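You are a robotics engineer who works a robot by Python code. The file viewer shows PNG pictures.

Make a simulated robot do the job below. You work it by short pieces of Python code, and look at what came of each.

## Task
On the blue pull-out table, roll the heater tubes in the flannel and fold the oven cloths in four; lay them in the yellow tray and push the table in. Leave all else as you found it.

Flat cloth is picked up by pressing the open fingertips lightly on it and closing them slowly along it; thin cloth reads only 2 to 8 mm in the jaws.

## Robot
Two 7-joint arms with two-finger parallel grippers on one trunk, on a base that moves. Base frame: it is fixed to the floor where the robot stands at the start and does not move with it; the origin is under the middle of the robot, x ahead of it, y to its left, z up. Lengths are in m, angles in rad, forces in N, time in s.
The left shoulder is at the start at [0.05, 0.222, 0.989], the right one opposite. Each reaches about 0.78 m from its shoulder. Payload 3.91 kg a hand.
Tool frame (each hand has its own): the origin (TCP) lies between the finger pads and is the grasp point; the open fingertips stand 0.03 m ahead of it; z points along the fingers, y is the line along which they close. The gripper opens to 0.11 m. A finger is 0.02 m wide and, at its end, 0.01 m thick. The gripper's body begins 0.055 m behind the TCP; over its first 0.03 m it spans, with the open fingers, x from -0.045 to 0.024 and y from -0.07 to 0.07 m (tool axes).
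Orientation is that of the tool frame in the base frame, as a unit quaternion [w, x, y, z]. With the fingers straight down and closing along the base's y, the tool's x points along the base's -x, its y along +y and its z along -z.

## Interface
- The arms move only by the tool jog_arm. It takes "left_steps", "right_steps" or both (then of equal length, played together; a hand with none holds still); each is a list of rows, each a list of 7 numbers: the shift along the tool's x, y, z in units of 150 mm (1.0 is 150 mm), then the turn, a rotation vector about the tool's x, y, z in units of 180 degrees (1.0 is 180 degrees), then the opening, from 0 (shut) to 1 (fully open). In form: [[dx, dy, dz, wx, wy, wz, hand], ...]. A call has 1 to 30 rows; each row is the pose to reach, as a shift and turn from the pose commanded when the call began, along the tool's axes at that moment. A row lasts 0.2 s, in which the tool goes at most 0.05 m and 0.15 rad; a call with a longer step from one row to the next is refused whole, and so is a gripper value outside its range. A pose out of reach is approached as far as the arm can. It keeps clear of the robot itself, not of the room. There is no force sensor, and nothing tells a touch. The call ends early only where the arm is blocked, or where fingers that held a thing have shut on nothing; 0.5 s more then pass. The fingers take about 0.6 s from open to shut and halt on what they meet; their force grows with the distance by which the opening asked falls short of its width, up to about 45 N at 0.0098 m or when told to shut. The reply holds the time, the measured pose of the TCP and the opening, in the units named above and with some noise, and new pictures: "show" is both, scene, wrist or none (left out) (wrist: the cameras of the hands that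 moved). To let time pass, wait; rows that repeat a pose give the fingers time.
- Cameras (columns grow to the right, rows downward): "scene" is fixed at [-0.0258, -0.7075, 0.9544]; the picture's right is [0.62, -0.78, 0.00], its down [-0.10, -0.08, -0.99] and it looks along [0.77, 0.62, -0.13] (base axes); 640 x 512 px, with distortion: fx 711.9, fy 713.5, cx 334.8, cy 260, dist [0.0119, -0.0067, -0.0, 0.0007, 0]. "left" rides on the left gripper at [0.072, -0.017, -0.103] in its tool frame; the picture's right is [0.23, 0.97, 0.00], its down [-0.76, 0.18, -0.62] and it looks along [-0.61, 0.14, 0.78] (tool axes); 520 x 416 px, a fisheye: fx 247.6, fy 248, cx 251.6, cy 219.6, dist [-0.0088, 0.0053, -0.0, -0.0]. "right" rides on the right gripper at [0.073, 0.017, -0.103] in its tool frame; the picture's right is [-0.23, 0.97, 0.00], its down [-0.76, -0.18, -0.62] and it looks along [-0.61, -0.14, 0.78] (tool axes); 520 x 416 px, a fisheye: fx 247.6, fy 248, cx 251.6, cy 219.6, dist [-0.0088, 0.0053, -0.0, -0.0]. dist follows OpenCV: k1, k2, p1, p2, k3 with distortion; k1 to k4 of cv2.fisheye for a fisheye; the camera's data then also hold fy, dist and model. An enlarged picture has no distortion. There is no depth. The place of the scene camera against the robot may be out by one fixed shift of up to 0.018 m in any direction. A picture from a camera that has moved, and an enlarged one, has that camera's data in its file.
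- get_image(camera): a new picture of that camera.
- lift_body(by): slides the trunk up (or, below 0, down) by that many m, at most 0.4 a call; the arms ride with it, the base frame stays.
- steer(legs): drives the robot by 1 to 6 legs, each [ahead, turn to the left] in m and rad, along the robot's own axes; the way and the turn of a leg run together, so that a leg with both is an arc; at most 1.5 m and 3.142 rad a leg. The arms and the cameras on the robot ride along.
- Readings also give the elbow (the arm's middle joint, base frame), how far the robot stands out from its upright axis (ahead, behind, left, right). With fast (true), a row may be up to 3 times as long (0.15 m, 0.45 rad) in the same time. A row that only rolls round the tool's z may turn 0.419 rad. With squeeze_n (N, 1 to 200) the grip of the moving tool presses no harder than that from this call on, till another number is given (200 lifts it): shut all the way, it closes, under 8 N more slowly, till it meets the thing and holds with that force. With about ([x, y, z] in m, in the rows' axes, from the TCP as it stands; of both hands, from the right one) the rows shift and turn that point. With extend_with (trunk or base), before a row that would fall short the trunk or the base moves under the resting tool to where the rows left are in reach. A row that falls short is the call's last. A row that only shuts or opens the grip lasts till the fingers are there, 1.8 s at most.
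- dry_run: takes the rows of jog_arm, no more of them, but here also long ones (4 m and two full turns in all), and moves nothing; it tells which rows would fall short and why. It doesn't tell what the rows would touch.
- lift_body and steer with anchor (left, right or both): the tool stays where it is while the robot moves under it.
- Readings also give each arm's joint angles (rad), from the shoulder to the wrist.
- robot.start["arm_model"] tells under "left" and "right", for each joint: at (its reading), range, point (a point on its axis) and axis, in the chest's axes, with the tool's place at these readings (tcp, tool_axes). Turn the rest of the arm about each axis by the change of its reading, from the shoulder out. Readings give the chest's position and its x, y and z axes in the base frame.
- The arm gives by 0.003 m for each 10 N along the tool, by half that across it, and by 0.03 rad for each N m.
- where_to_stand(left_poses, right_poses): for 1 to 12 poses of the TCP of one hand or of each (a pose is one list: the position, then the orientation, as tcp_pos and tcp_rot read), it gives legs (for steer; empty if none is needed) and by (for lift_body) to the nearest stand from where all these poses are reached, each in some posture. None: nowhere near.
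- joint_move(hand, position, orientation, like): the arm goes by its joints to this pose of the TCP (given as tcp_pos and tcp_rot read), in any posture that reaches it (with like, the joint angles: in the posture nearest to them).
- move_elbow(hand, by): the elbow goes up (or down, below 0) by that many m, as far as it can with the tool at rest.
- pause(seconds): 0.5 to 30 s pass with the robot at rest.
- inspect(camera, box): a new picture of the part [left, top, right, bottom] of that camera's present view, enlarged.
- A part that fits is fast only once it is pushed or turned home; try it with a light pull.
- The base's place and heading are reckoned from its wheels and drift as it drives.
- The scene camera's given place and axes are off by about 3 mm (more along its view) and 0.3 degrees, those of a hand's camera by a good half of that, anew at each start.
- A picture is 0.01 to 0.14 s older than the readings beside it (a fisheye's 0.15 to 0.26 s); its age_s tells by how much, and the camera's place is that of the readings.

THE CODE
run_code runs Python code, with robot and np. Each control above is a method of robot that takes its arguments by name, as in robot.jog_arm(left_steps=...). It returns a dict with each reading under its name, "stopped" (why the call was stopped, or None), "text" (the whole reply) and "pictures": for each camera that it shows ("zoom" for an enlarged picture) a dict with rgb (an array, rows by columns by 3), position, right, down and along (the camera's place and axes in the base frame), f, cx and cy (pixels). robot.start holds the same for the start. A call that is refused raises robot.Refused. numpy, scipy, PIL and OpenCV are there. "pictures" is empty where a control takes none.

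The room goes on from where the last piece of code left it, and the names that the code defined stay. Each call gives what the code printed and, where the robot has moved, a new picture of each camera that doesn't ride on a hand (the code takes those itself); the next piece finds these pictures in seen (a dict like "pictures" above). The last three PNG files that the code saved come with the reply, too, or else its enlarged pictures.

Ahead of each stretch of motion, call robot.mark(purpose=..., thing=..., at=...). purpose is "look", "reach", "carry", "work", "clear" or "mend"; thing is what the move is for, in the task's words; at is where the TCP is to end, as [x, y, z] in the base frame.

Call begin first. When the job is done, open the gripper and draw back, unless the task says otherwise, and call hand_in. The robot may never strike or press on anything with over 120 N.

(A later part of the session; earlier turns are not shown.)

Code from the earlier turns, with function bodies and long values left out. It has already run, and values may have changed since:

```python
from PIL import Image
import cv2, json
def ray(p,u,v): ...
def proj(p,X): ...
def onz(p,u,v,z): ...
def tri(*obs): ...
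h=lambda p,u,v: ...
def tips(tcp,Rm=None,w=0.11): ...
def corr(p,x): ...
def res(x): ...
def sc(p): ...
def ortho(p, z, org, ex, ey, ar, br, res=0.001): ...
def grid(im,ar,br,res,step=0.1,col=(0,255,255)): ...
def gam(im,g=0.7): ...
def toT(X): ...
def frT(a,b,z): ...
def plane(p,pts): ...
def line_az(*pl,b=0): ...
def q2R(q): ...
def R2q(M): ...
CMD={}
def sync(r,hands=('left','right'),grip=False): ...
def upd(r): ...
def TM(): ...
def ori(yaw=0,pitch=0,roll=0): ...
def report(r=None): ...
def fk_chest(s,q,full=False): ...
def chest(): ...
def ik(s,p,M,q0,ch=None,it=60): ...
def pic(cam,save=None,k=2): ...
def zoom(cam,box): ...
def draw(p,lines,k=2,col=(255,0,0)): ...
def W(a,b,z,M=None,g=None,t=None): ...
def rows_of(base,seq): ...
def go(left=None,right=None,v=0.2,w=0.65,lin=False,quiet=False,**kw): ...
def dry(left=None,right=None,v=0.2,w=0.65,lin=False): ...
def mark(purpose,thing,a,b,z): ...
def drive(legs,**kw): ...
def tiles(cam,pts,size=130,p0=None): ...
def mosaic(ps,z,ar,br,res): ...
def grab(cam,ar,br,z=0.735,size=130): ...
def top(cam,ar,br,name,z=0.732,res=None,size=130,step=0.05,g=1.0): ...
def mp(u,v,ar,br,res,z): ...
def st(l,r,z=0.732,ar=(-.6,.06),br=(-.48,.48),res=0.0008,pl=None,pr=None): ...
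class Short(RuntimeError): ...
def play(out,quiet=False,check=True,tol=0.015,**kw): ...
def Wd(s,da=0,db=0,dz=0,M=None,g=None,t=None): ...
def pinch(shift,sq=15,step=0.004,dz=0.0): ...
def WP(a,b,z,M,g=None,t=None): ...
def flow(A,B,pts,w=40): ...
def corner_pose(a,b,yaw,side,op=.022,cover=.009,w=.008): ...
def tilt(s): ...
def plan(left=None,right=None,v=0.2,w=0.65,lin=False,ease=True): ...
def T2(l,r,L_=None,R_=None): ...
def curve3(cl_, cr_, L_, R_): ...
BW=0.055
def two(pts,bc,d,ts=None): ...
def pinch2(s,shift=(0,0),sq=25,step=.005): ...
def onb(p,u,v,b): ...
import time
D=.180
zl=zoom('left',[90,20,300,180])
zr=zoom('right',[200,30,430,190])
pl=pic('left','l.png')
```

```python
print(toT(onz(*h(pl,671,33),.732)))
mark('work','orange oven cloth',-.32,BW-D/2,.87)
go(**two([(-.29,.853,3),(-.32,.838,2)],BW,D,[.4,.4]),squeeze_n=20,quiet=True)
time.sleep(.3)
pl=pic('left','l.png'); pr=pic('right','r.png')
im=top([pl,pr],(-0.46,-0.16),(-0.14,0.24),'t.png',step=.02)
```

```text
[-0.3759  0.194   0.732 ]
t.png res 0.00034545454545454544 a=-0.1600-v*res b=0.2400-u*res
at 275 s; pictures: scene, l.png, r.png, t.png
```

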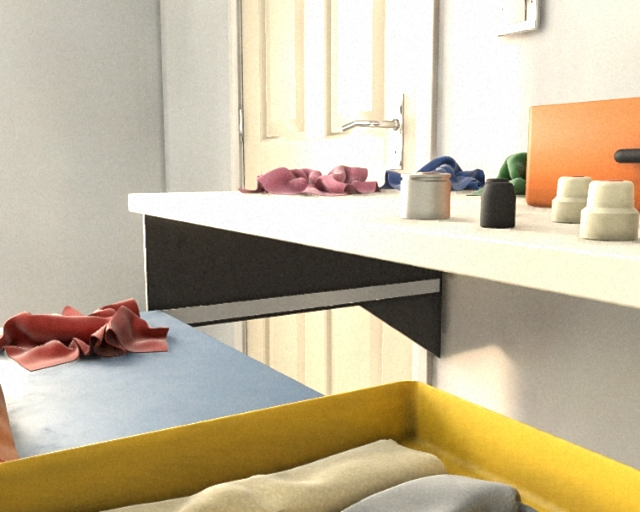

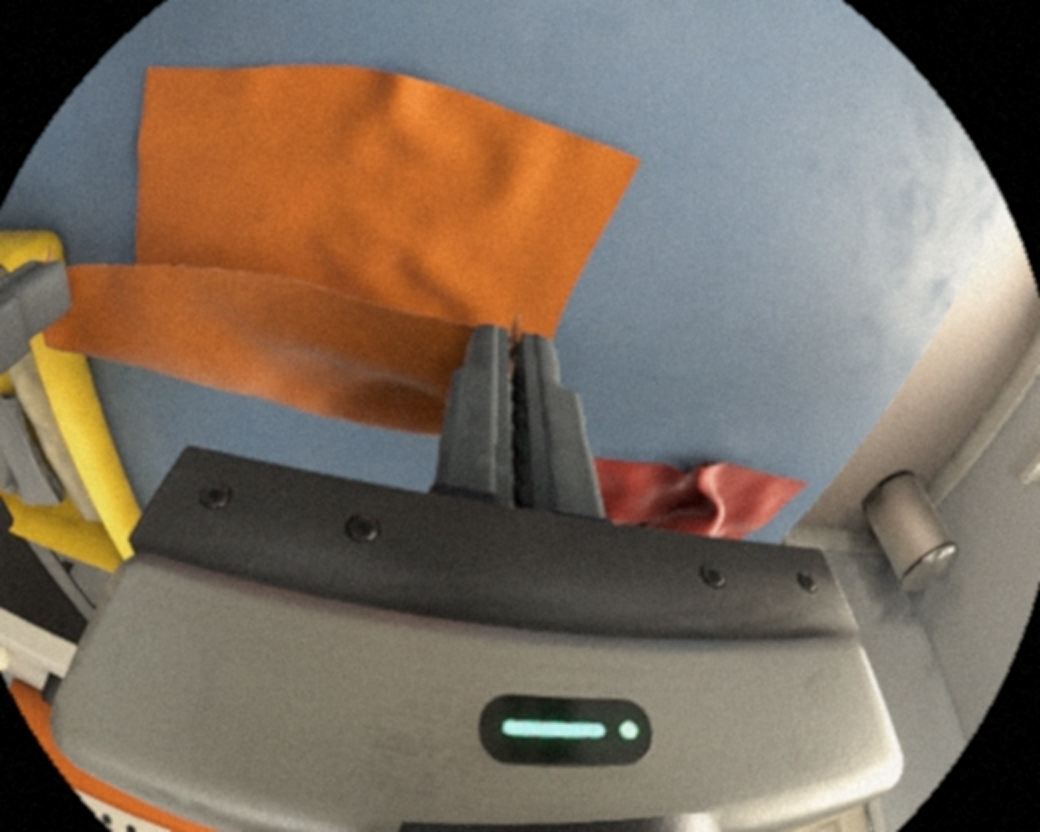

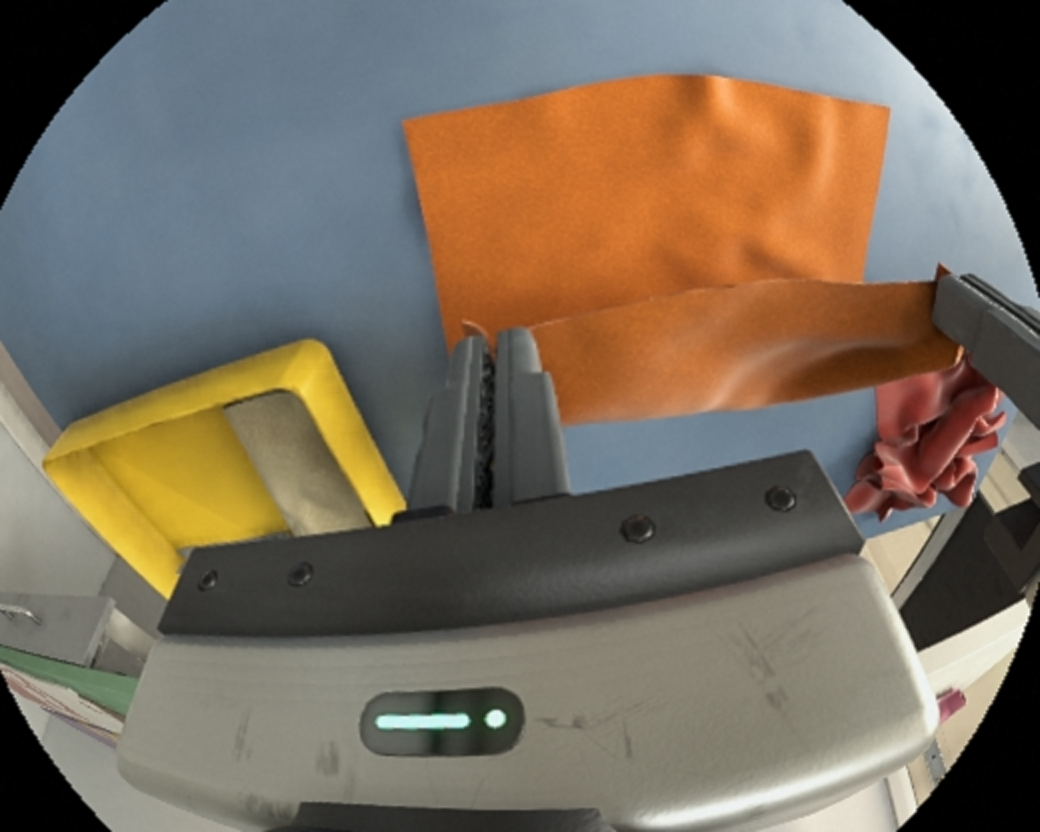

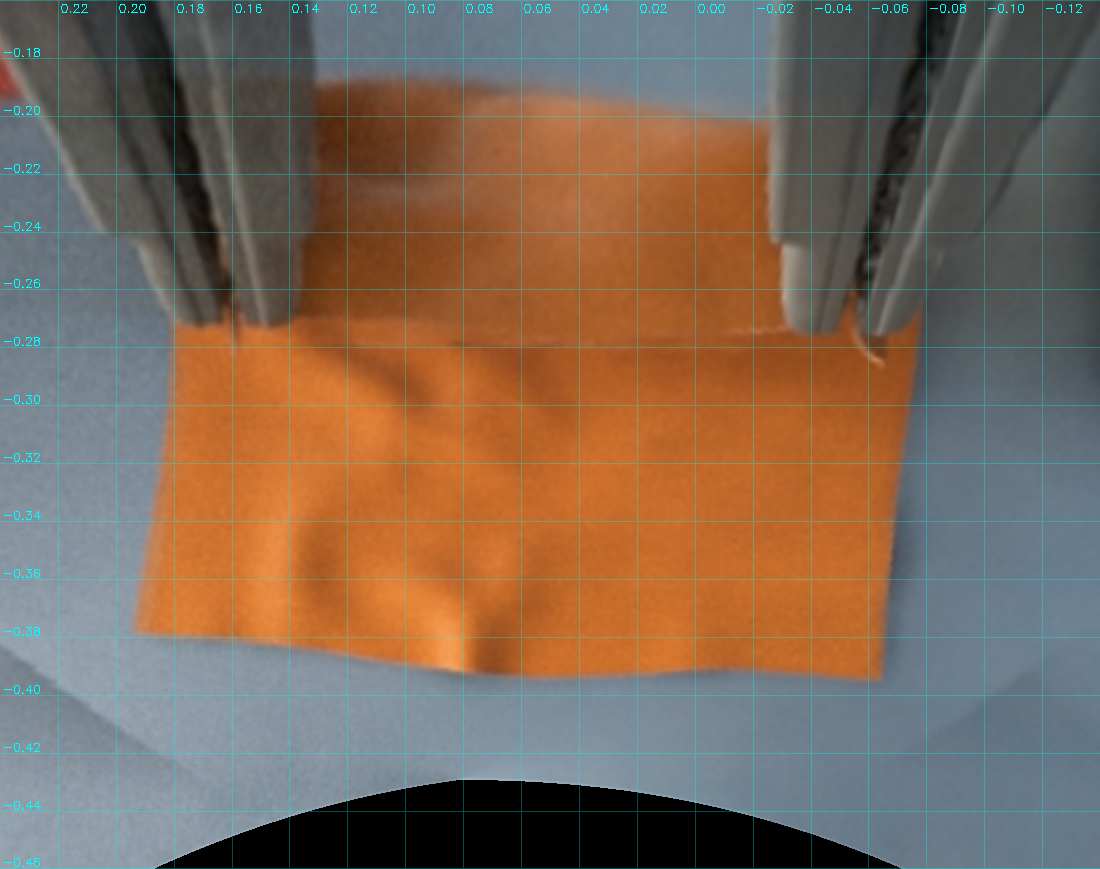

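```python
CL=np.array([-.379,.194]); CR=np.array([-.395,-.064])
print(T2((639,160),(889,108)),T2((147,68),(403,121)))
def fold_down(CL,CR,D,thing,eL=None):
    e=(CL-CR)/np.linalg.norm(CL-CR); n=np.array([e[1],-e[0]]); m=(CL+CR)/2; yaw=np.degrees(np.arctan2(-e[0],e[1])); M=ori(yaw)
    def pts(off,z,d): 
        return m+e*d/2+n*off-np.array([.002,0]), m-e*d/2+n*off
    Lw=[];Rw=[]
    for off,z,d,t in ((.036,.805,D,.6),(.016,.770,D,.6),(.009,.745,D,.4),(.008,.7335,D-.004,.4)):
        l,r=pts(off,z,d); Lw.append(WP(l[0],l[1],z,M,0,t)); Rw.append(WP(r[0],r[1],z,M,0,t))
    mark('work',thing,r[0],r[1],.7635)
    go(left=Lw,right=Rw,squeeze_n=20)
    return e,n,m,M
e_,n_,m_,M_=fold_down(CL,CR,D,'orange oven cloth')
time.sleep(.3)
pl=pic('left','l.png'); pr=pic('right','r.png')
```

```text
(array([-0.3774,  0.1958,  0.7236]), 0.0001) (array([-0.3948, -0.0649,  0.7265]), 0.0006)
left T [-0.3738  0.1525  0.7636] err [0.0017 0.0002 0.0001] rot err 0.008 w 0.0024 q [1.719, 0.497, -1.873, 1.915, -1.532, 1.311, -1.812] elb [-0.445  0.423  1.027]
right T [-0.3839 -0.0239  0.7629] err [ 0.0006 -0.0006 -0.0006] rot err 0.002 w 0.0024 q [1.74, 0.574, -1.899, 1.984, 1.607, -1.297, 1.447] elb [-0.455 -0.293  1.03 ]
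base [-0.7625  0.0751  0.    ] 0.02 chest [-0.2472, 0.0272, 0.9924] clock 277.0 stopped None
at 277 s; pictures: scene, l.png, r.png
```

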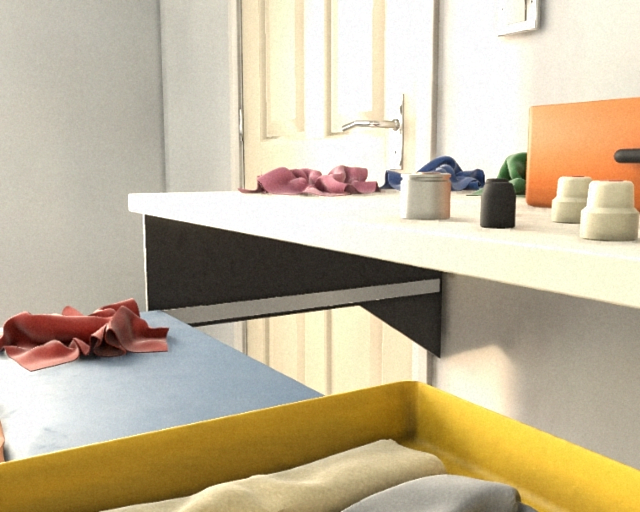

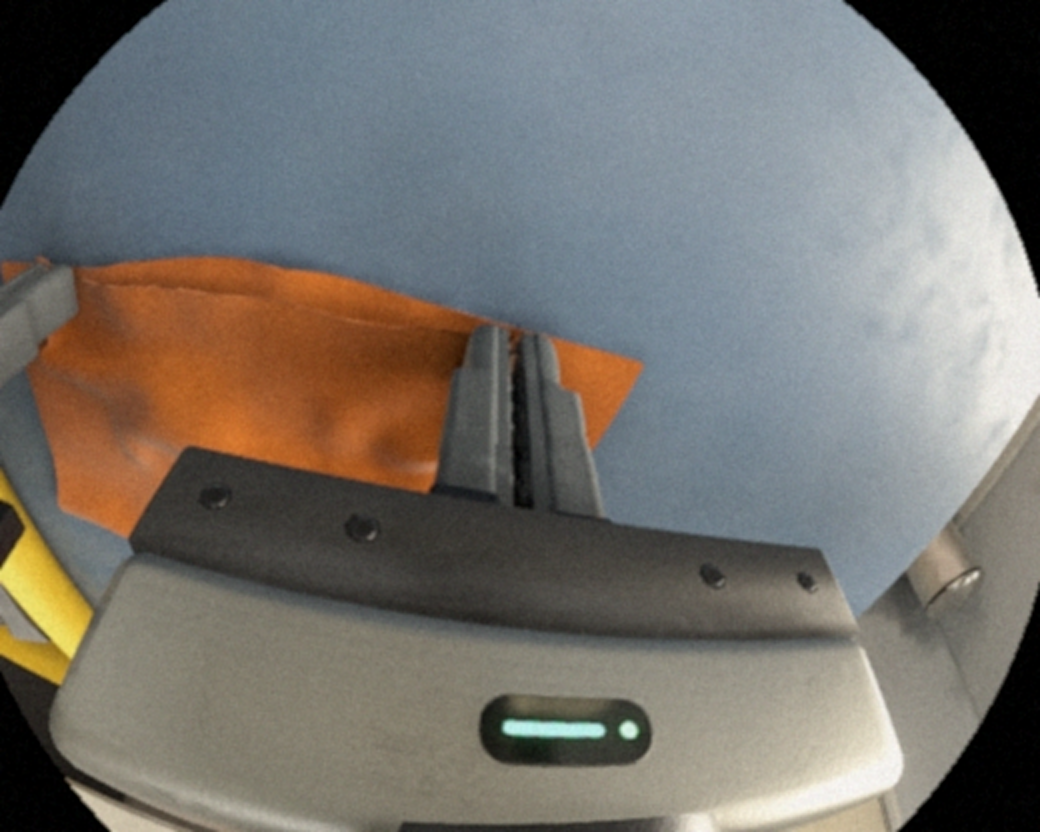

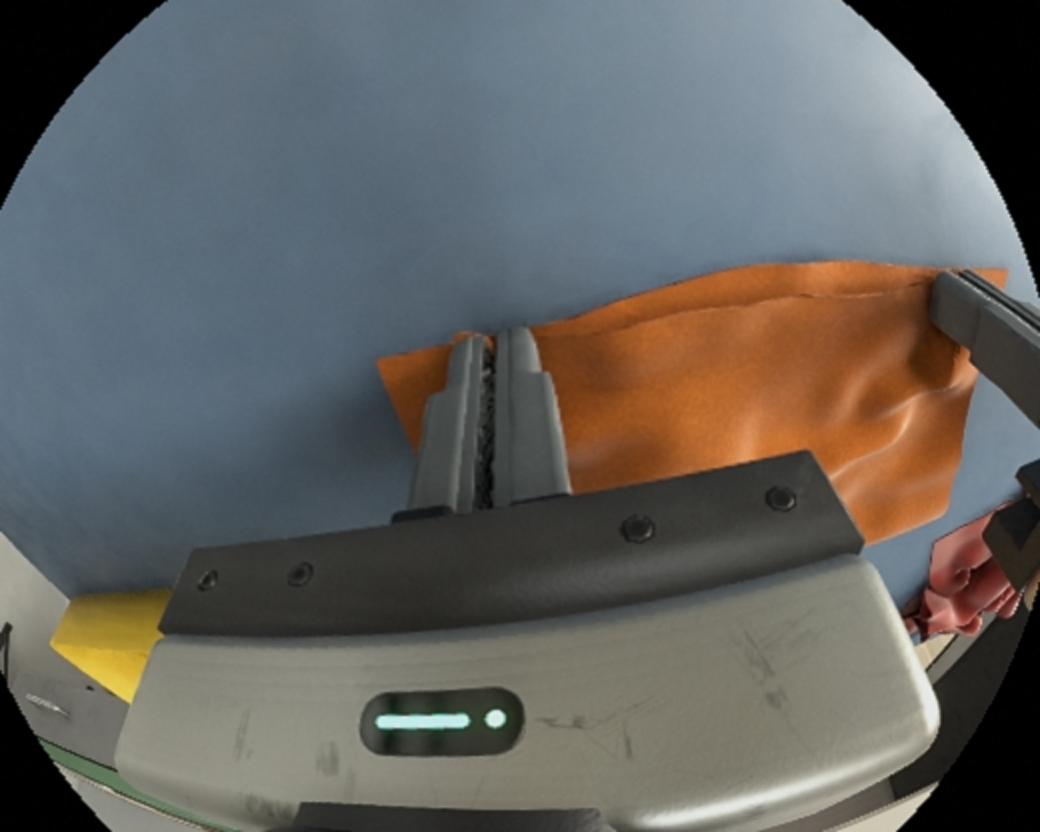

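```python
def open_out(e,thing,out=.026):
    L0=toT(CMD['left'][0]); R0=toT(CMD['right'][0])
    for s in ('left','right'): CMD[s][2]=.004/.11
    Lw=[];Rw=[]
    for f,g in ((.22,.012),(.48,.022),(.75,.032),(1,.042)):
        d=e*out*f
        Lw.append(W(L0[0]+d[0],L0[1]+d[1],.7632,None,g,.2)); Rw.append(W(R0[0]-d[0],R0[1]-d[1],.7632,None,g,.2))
    d=e*(out+.002)
    Lw.append(W(L0[0]+d[0],L0[1]+d[1],.764,None,.044,.4)); Rw.append(W(R0[0]-d[0],R0[1]-d[1],.764,None,.044,.4))
    d=e*(out+.006)
    Lw.append(W(L0[0]+d[0],L0[1]+d[1],.80,None,.044,.4)); Rw.append(W(R0[0]-d[0],R0[1]-d[1],.80,None,.044,.4))
    mark('clear',thing,R0[0]-d[0],R0[1]-d[1],.80)
    go(left=Lw,right=Rw,lin=True,quiet=True)
open_out(e_,'orange oven cloth')
mark('reach','orange oven cloth',-.31,.03,.86)
go(left=[W(-.34,.22,.85,ori(0),.04),W(-.30,.27,.87,ori(5),.04)],right=[W(-.36,-.03,.845,ori(-3),.05),W(-.315,.04,.86,ori(-3),.05)])
time.sleep(.3)
pl=pic('left','l.png'); pr=pic('right','r.png')
im=top([pr],(-0.46,-0.16),(-0.14,0.24),'t.png',step=.02)
```

```text
left T [-0.2986  0.27    0.8716] err [0.0014 0.     0.0016] rot err 0.006 w 0.0398 q [1.897, 0.745, -1.785, 1.681, -1.339, 1.552, -2.15] elb [-0.492  0.485  1.062]
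right T [-0.3149  0.0394  0.8586] err [ 0.0001 -0.0006 -0.0014] rot err 0.002 w 0.0506 q [1.862, 0.319, -1.765, 1.564, 1.85, -1.477, 1.258] elb [-0.435 -0.222  1.07 ]
base [-0.7625  0.0751  0.    ] 0.02 chest [-0.2471, 0.0272, 0.9912] clock 280.8 stopped None
t.png res 0.00034545454545454544 a=-0.1600-v*res b=0.2400-u*res
at 281 s; pictures: scene, l.png, r.png, t.png
```

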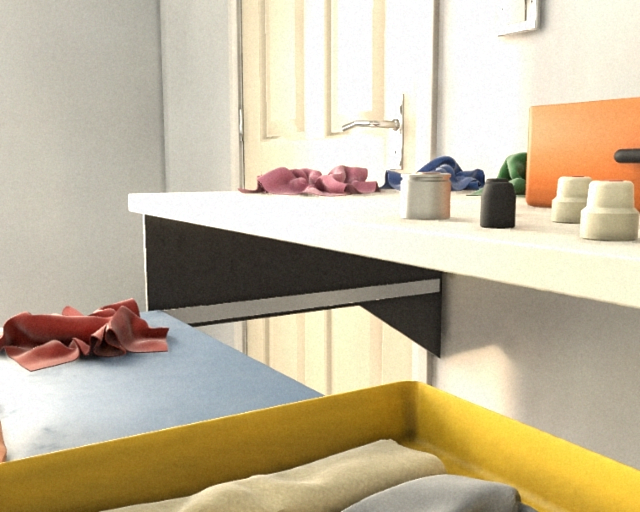

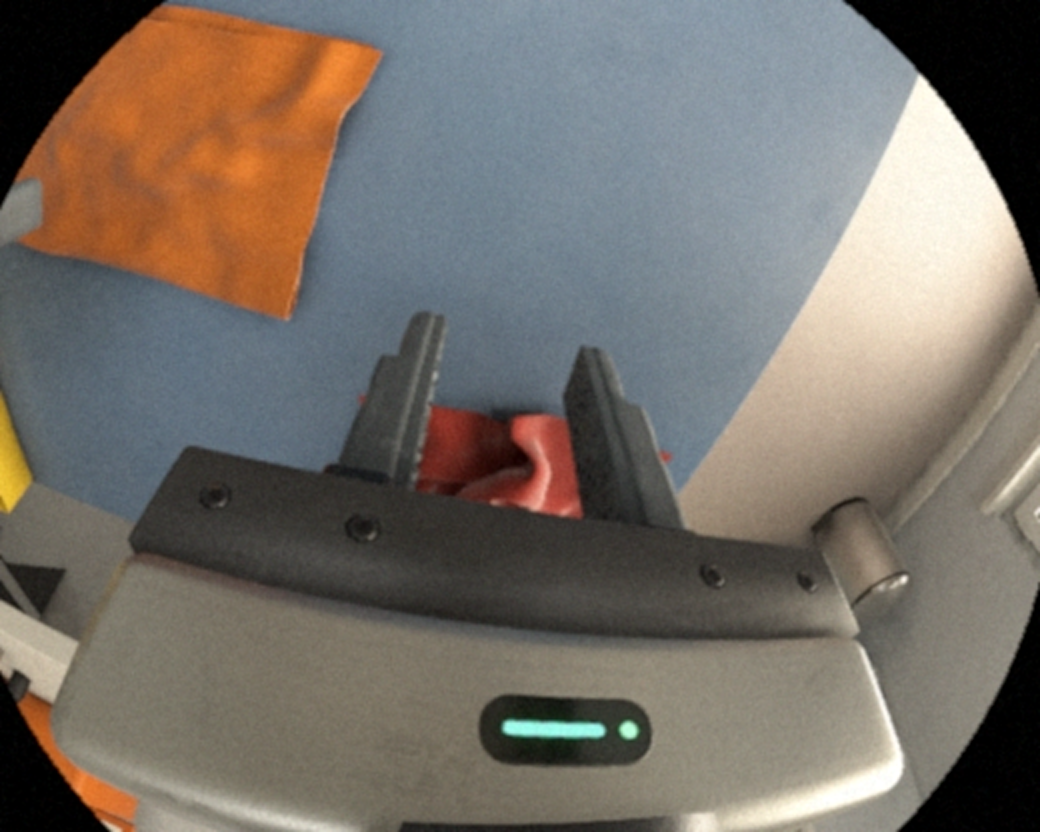

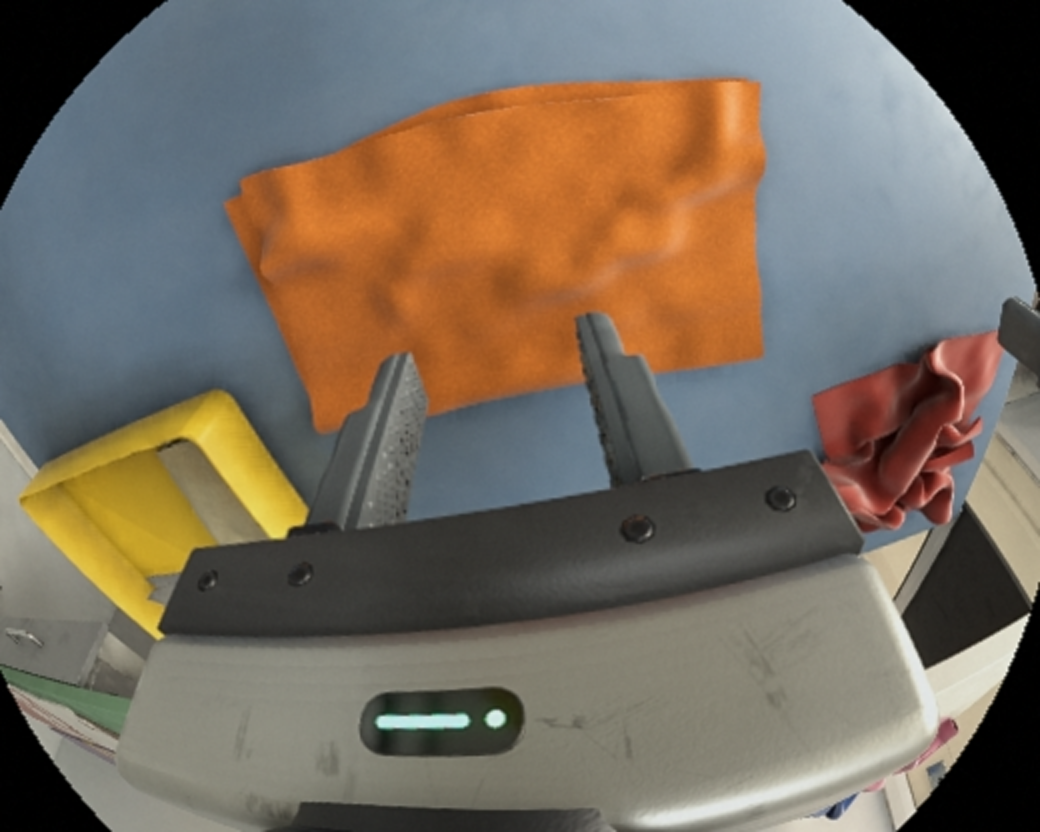

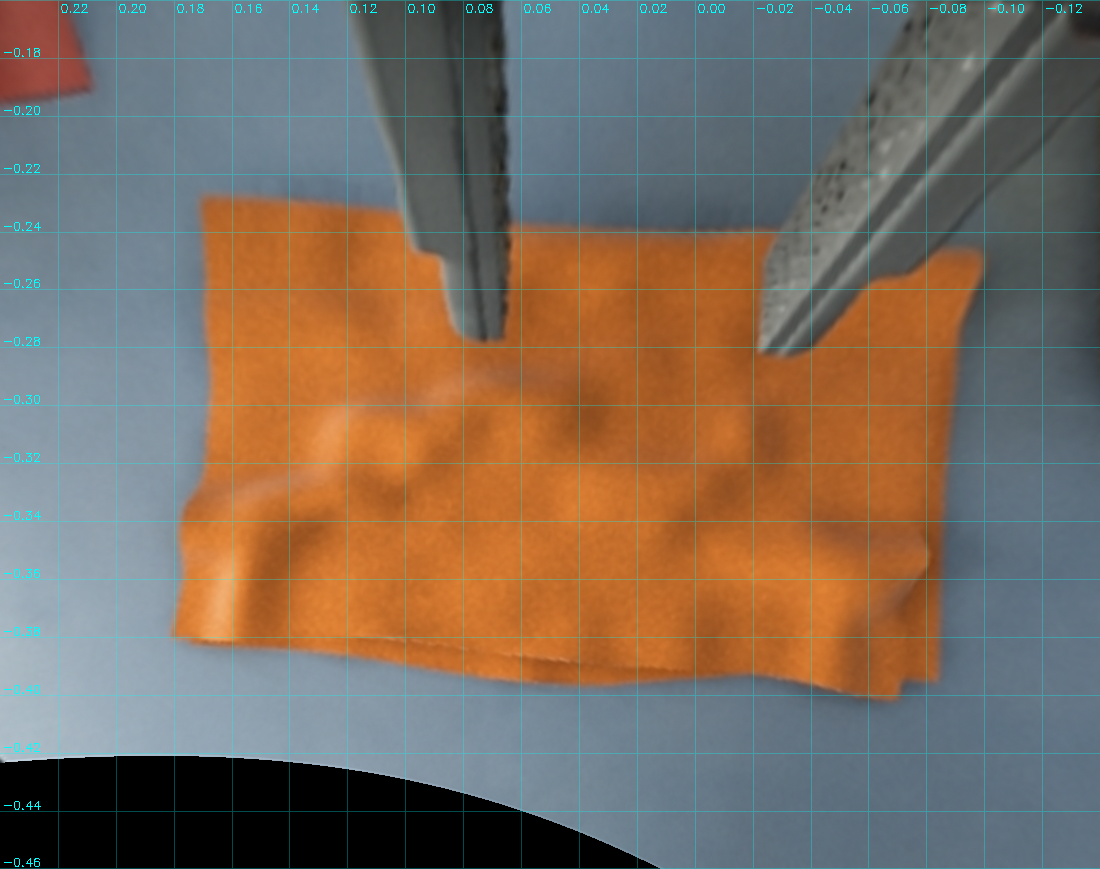

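```python
M=ori(-4); cc=np.array([-.320,.0425])
mark('reach','orange oven cloth',cc[0],cc[1],.760)
go(right=[W(cc[0],cc[1],.785,M,.078,t=.6),W(cc[0],cc[1],.760,M,.078,t=.4)],quiet=True)
mark('work','orange oven cloth',cc[0],cc[1],.760)
pinch2('right',sq=25,step=.008)
time.sleep(.4)
pl=pic('left','l.png'); pr=pic('right','r.png')
```

```text
right width 0.0097 z 0.7621 clock 287.3
at 287 s; pictures: scene, l.png, r.png
```

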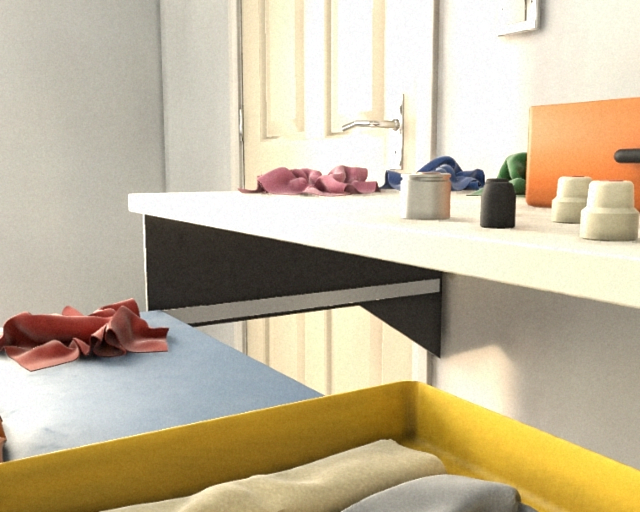

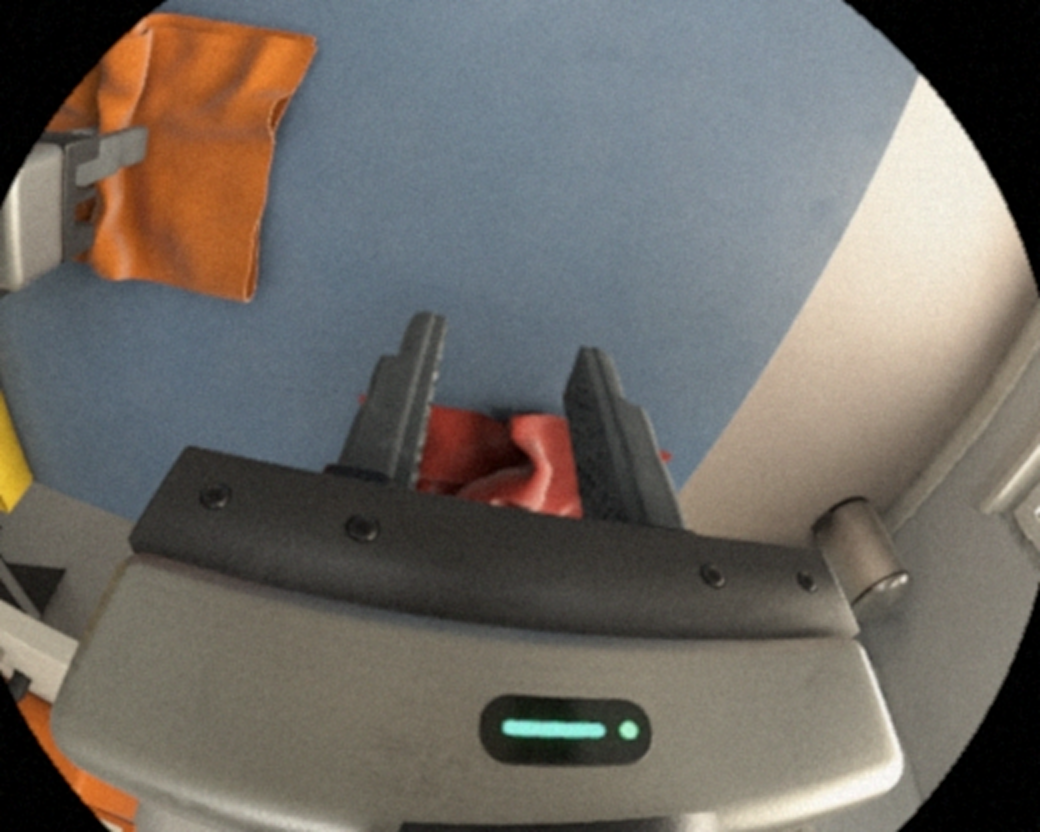

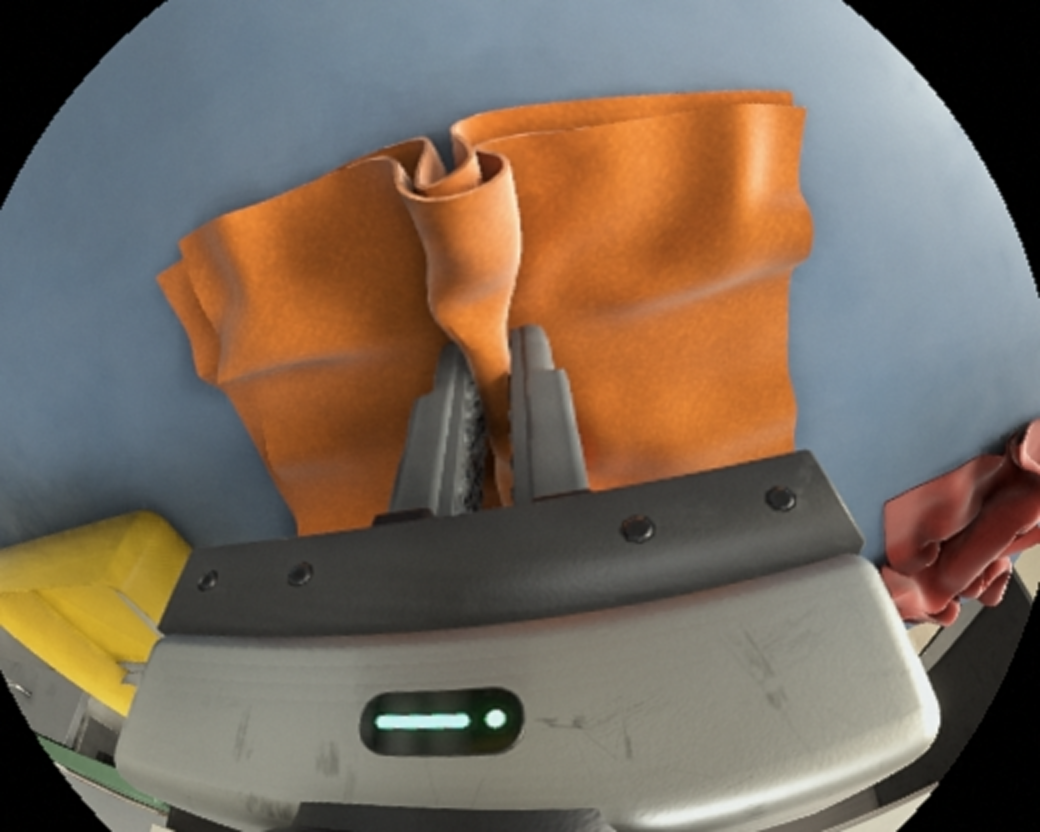

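```python
BT=-.318
mark('carry','orange oven cloth',-.36,-.12,.915)
go(right=[Wd('right',0,0,.003,g=0,t=.4),WP(-.322,.04,.80,ori(-4),0),WP(-.335,.005,.868,ori(10),0),WP(-.355,-.11,.885,ori(45),0)],v=.14,squeeze_n=25)
time.sleep(.4)
pl=pic('left','l.png'); pr=pic('right','r.png')
```

```text
left T [-0.2987  0.2697  0.8716] err [ 0.0013 -0.0003  0.0016] rot err 0.006 w 0.0398 q [1.895, 0.745, -1.787, 1.682, -1.34, 1.548, -2.149] elb [-0.492  0.485  1.062]
right T [-0.3548 -0.1109  0.9134] err [ 0.0002 -0.0009 -0.0016] rot err 0.004 w 0.0097 q [1.941, 0.826, -1.656, 1.887, 1.868, -1.669, 0.279] elb [-0.51  -0.352  1.069]
base [-0.7624  0.0751  0.    ] 0.02 chest [-0.247, 0.0271, 0.9923] clock 290.5 stopped None
at 292 s; pictures: scene, l.png, r.png
```

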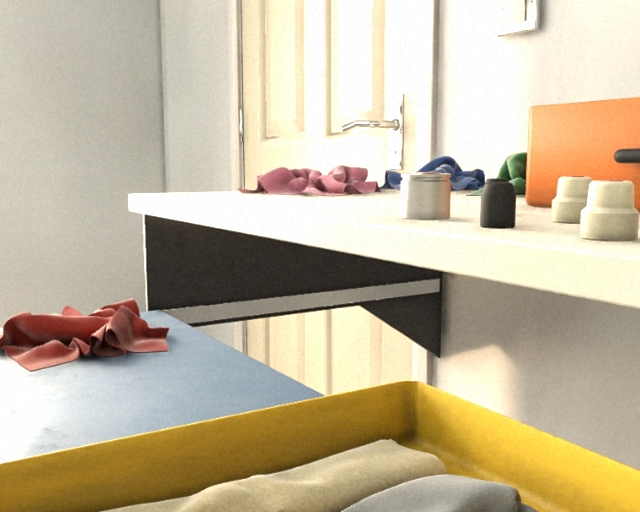

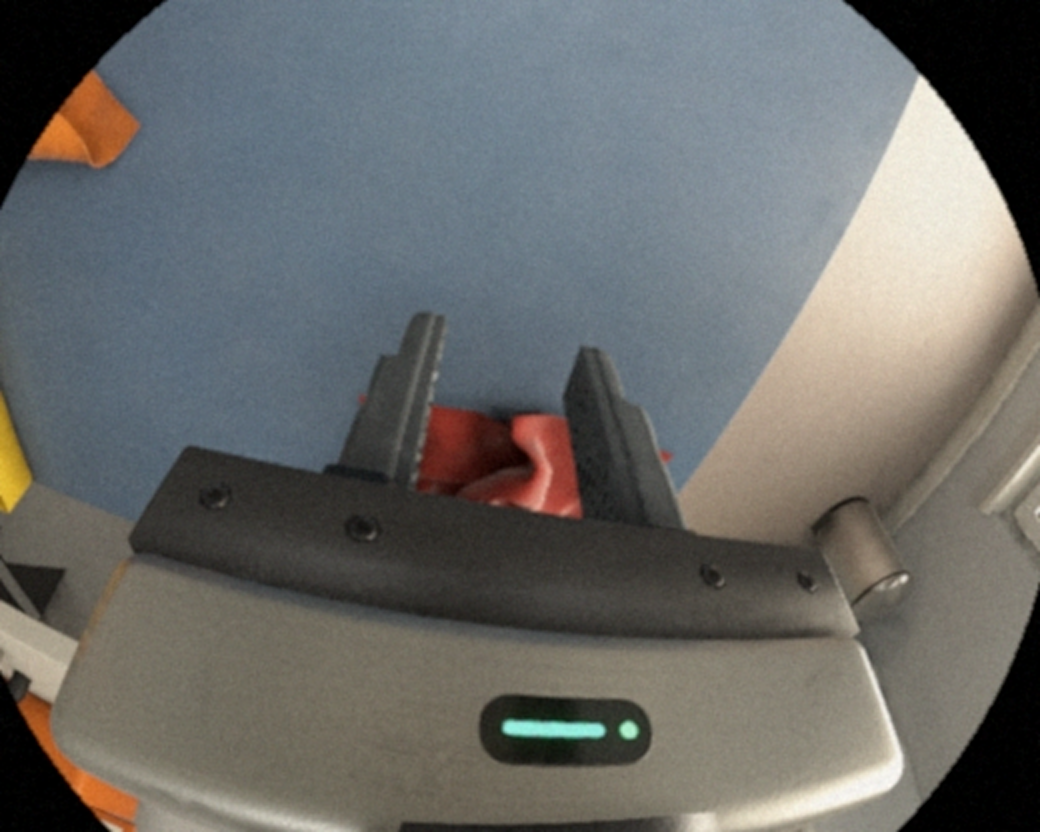

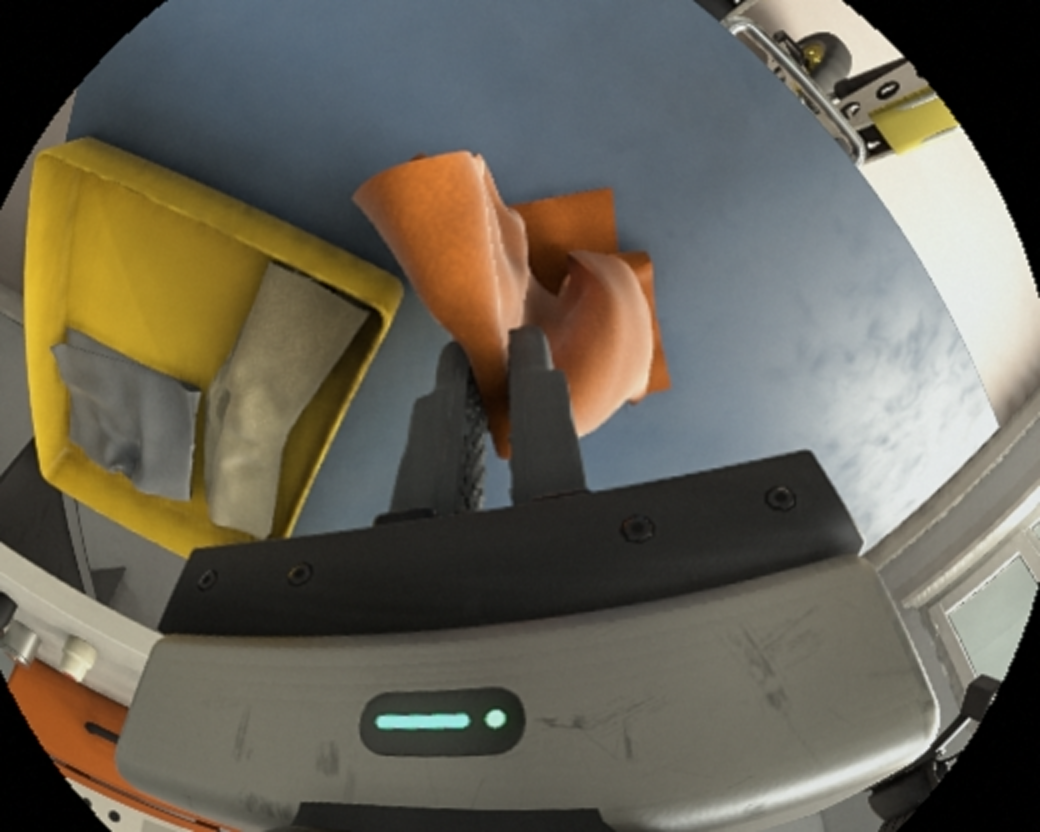

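```python
zr=zoom('right',[165,60,355,250]); Image.fromarray(cv2.resize(zr['rgb'],None,fx=2,fy=2,interpolation=cv2.INTER_CUBIC)).save('b.png')
zl=zoom('left',[0,15,100,115]); Image.fromarray(cv2.resize(zl['rgb'],None,fx=2,fy=2,interpolation=cv2.INTER_CUBIC)).save('a.png')
for p_ in ((612,190),(668,388),(650,253)): print(toT(onz(*h(pr,*p_),.732)))
print(toT(onz(*h(pl,140,125),.732)),T2((140,125),(668,388)))
```

```text
[-0.4113 -0.0727  0.732 ]
[-0.326  0.045  0.732]
[-0.3938 -0.0303  0.732 ]
[-0.3292  0.0526  0.732 ] (array([-0.3265,  0.0482,  0.7272]), 0.0019)
at 292 s; pictures: b.png, a.png
```

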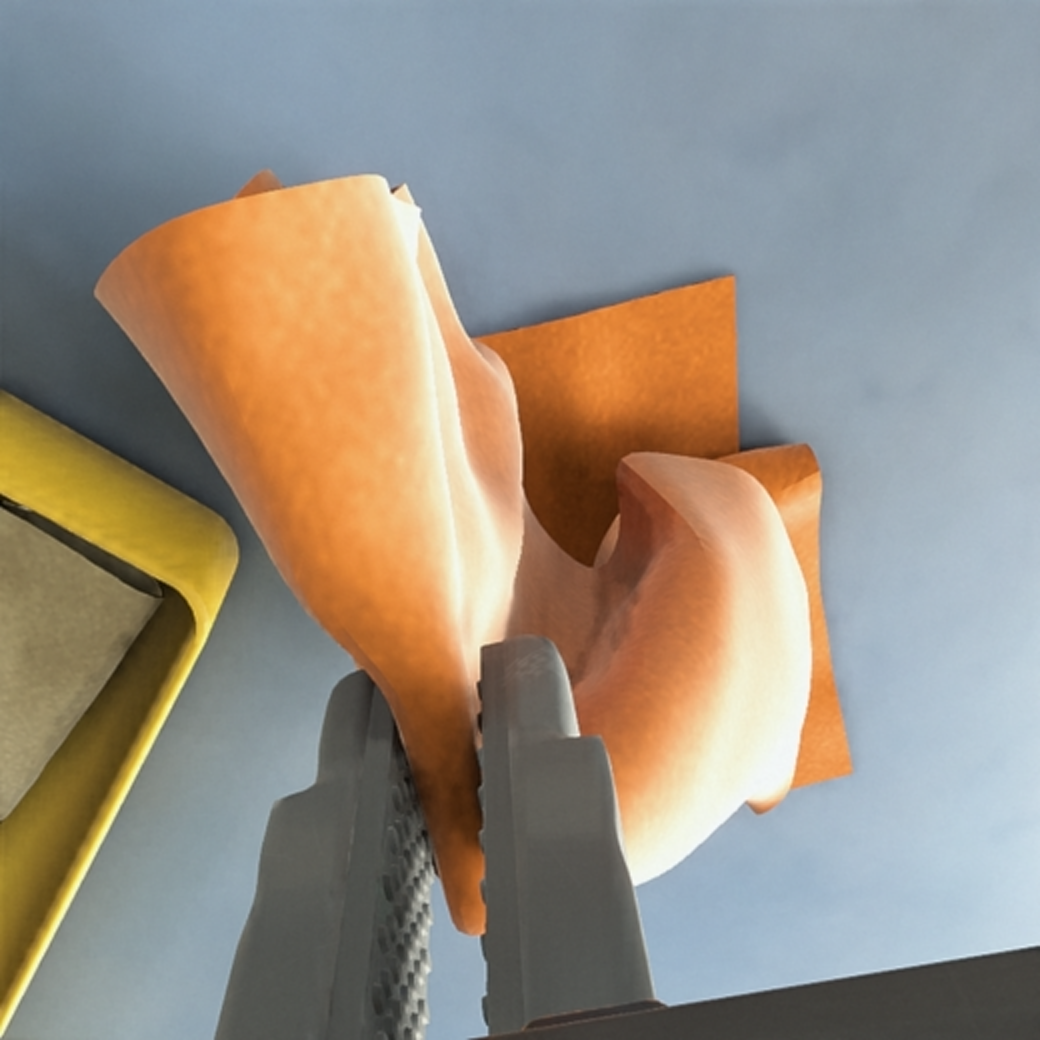

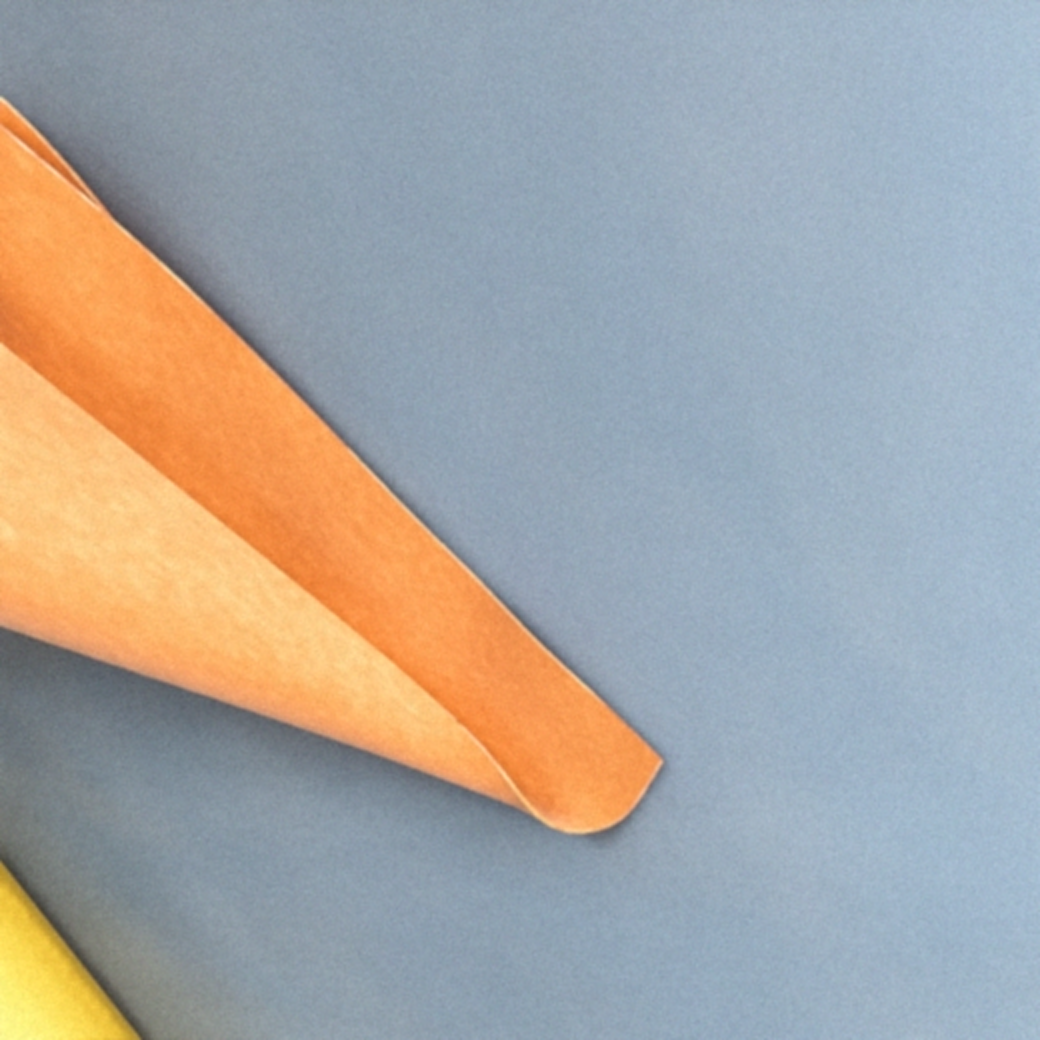

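```python
mark('mend','orange oven cloth',-.155,.04,.83)
go(right=[WP(-.31,-.035,.885,ori(22),0),WP(-.23,.02,.86,ori(4),0),WP(-.165,.04,.805,ori(0),0)],v=.16,squeeze_n=25)
time.sleep(.4)
pl=pic('left','l.png'); pr=pic('right','r.png')
```

```text
left T [-0.2987  0.2697  0.8715] err [ 0.0013 -0.0003  0.0015] rot err 0.006 w 0.0398 q [1.895, 0.744, -1.787, 1.682, -1.34, 1.55, -2.149] elb [-0.492  0.485  1.062]
right T [-0.1654  0.0397  0.8337] err [-0.0004 -0.0003 -0.0013] rot err 0.006 w 0.0095 q [1.669, -0.117, -1.747, 0.435, 1.784, -1.585, 0.545] elb [-0.42  -0.093  1.017]
base [-0.7625  0.0751  0.    ] 0.02 chest [-0.247, 0.0272, 0.9919] clock 295.0 stopped None
at 295 s; pictures: scene, l.png, r.png
```

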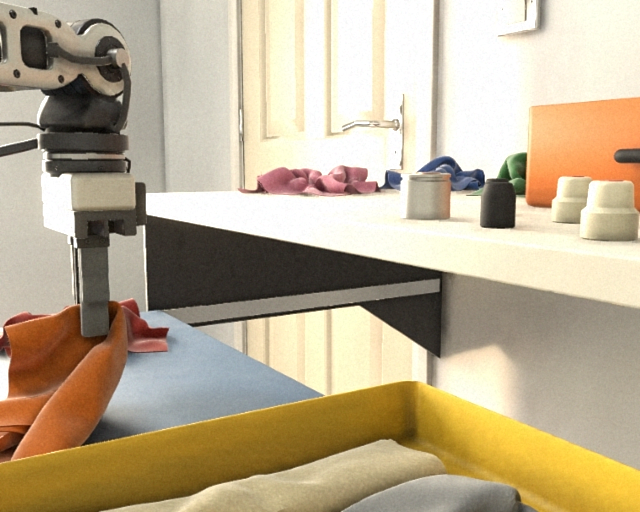

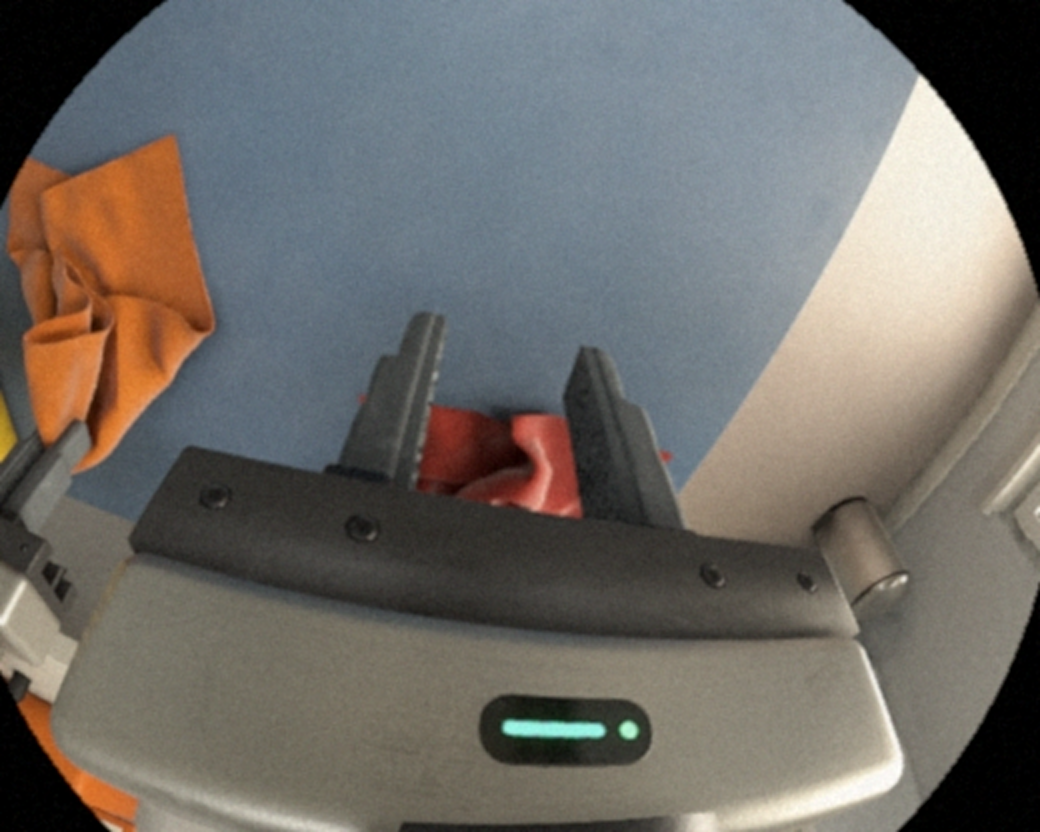

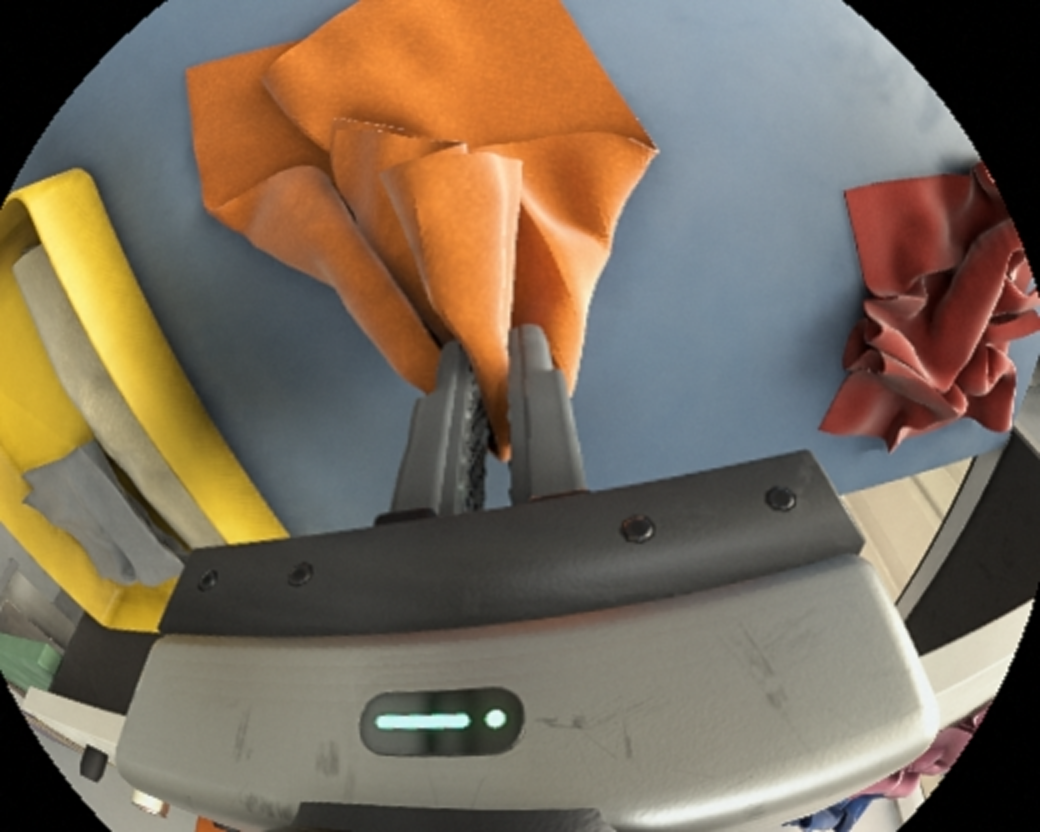

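```python
print('O4',toT(onz(*h(pl,175,135),.732)),'side',toT(onz(*h(pl,213,325),.732)),'hem',toT(onz(*h(pl,42,192),.735)))
print('O3',toT(onz(*h(pr,187,70),.732)),'side',toT(onz(*h(pr,204,205),.732)),'hem',toT(onz(*h(pr,298,42),.732)))
im=top([pl,pr],(-0.42,-0.10),(-0.16,0.20),'t.png',step=.02)
im=top([pr],(-0.42,-0.10),(-0.16,0.20),'t2.png',step=.02)
```

```text
O4 [-0.3247  0.0786  0.732 ] side [-0.2131  0.1121  0.732 ] hem [-0.2851 -0.0315  0.735 ]
O3 [-0.3057 -0.0673  0.732 ] side [-0.2423 -0.083   0.732 ] hem [-0.2925 -0.0147  0.732 ]
t.png res 0.00032727272727272726 a=-0.1000-v*res b=0.2000-u*res
t2.png res 0.00032727272727272726 a=-0.1000-v*res b=0.2000-u*res
at 295 s; pictures: t.png, t2.png
```

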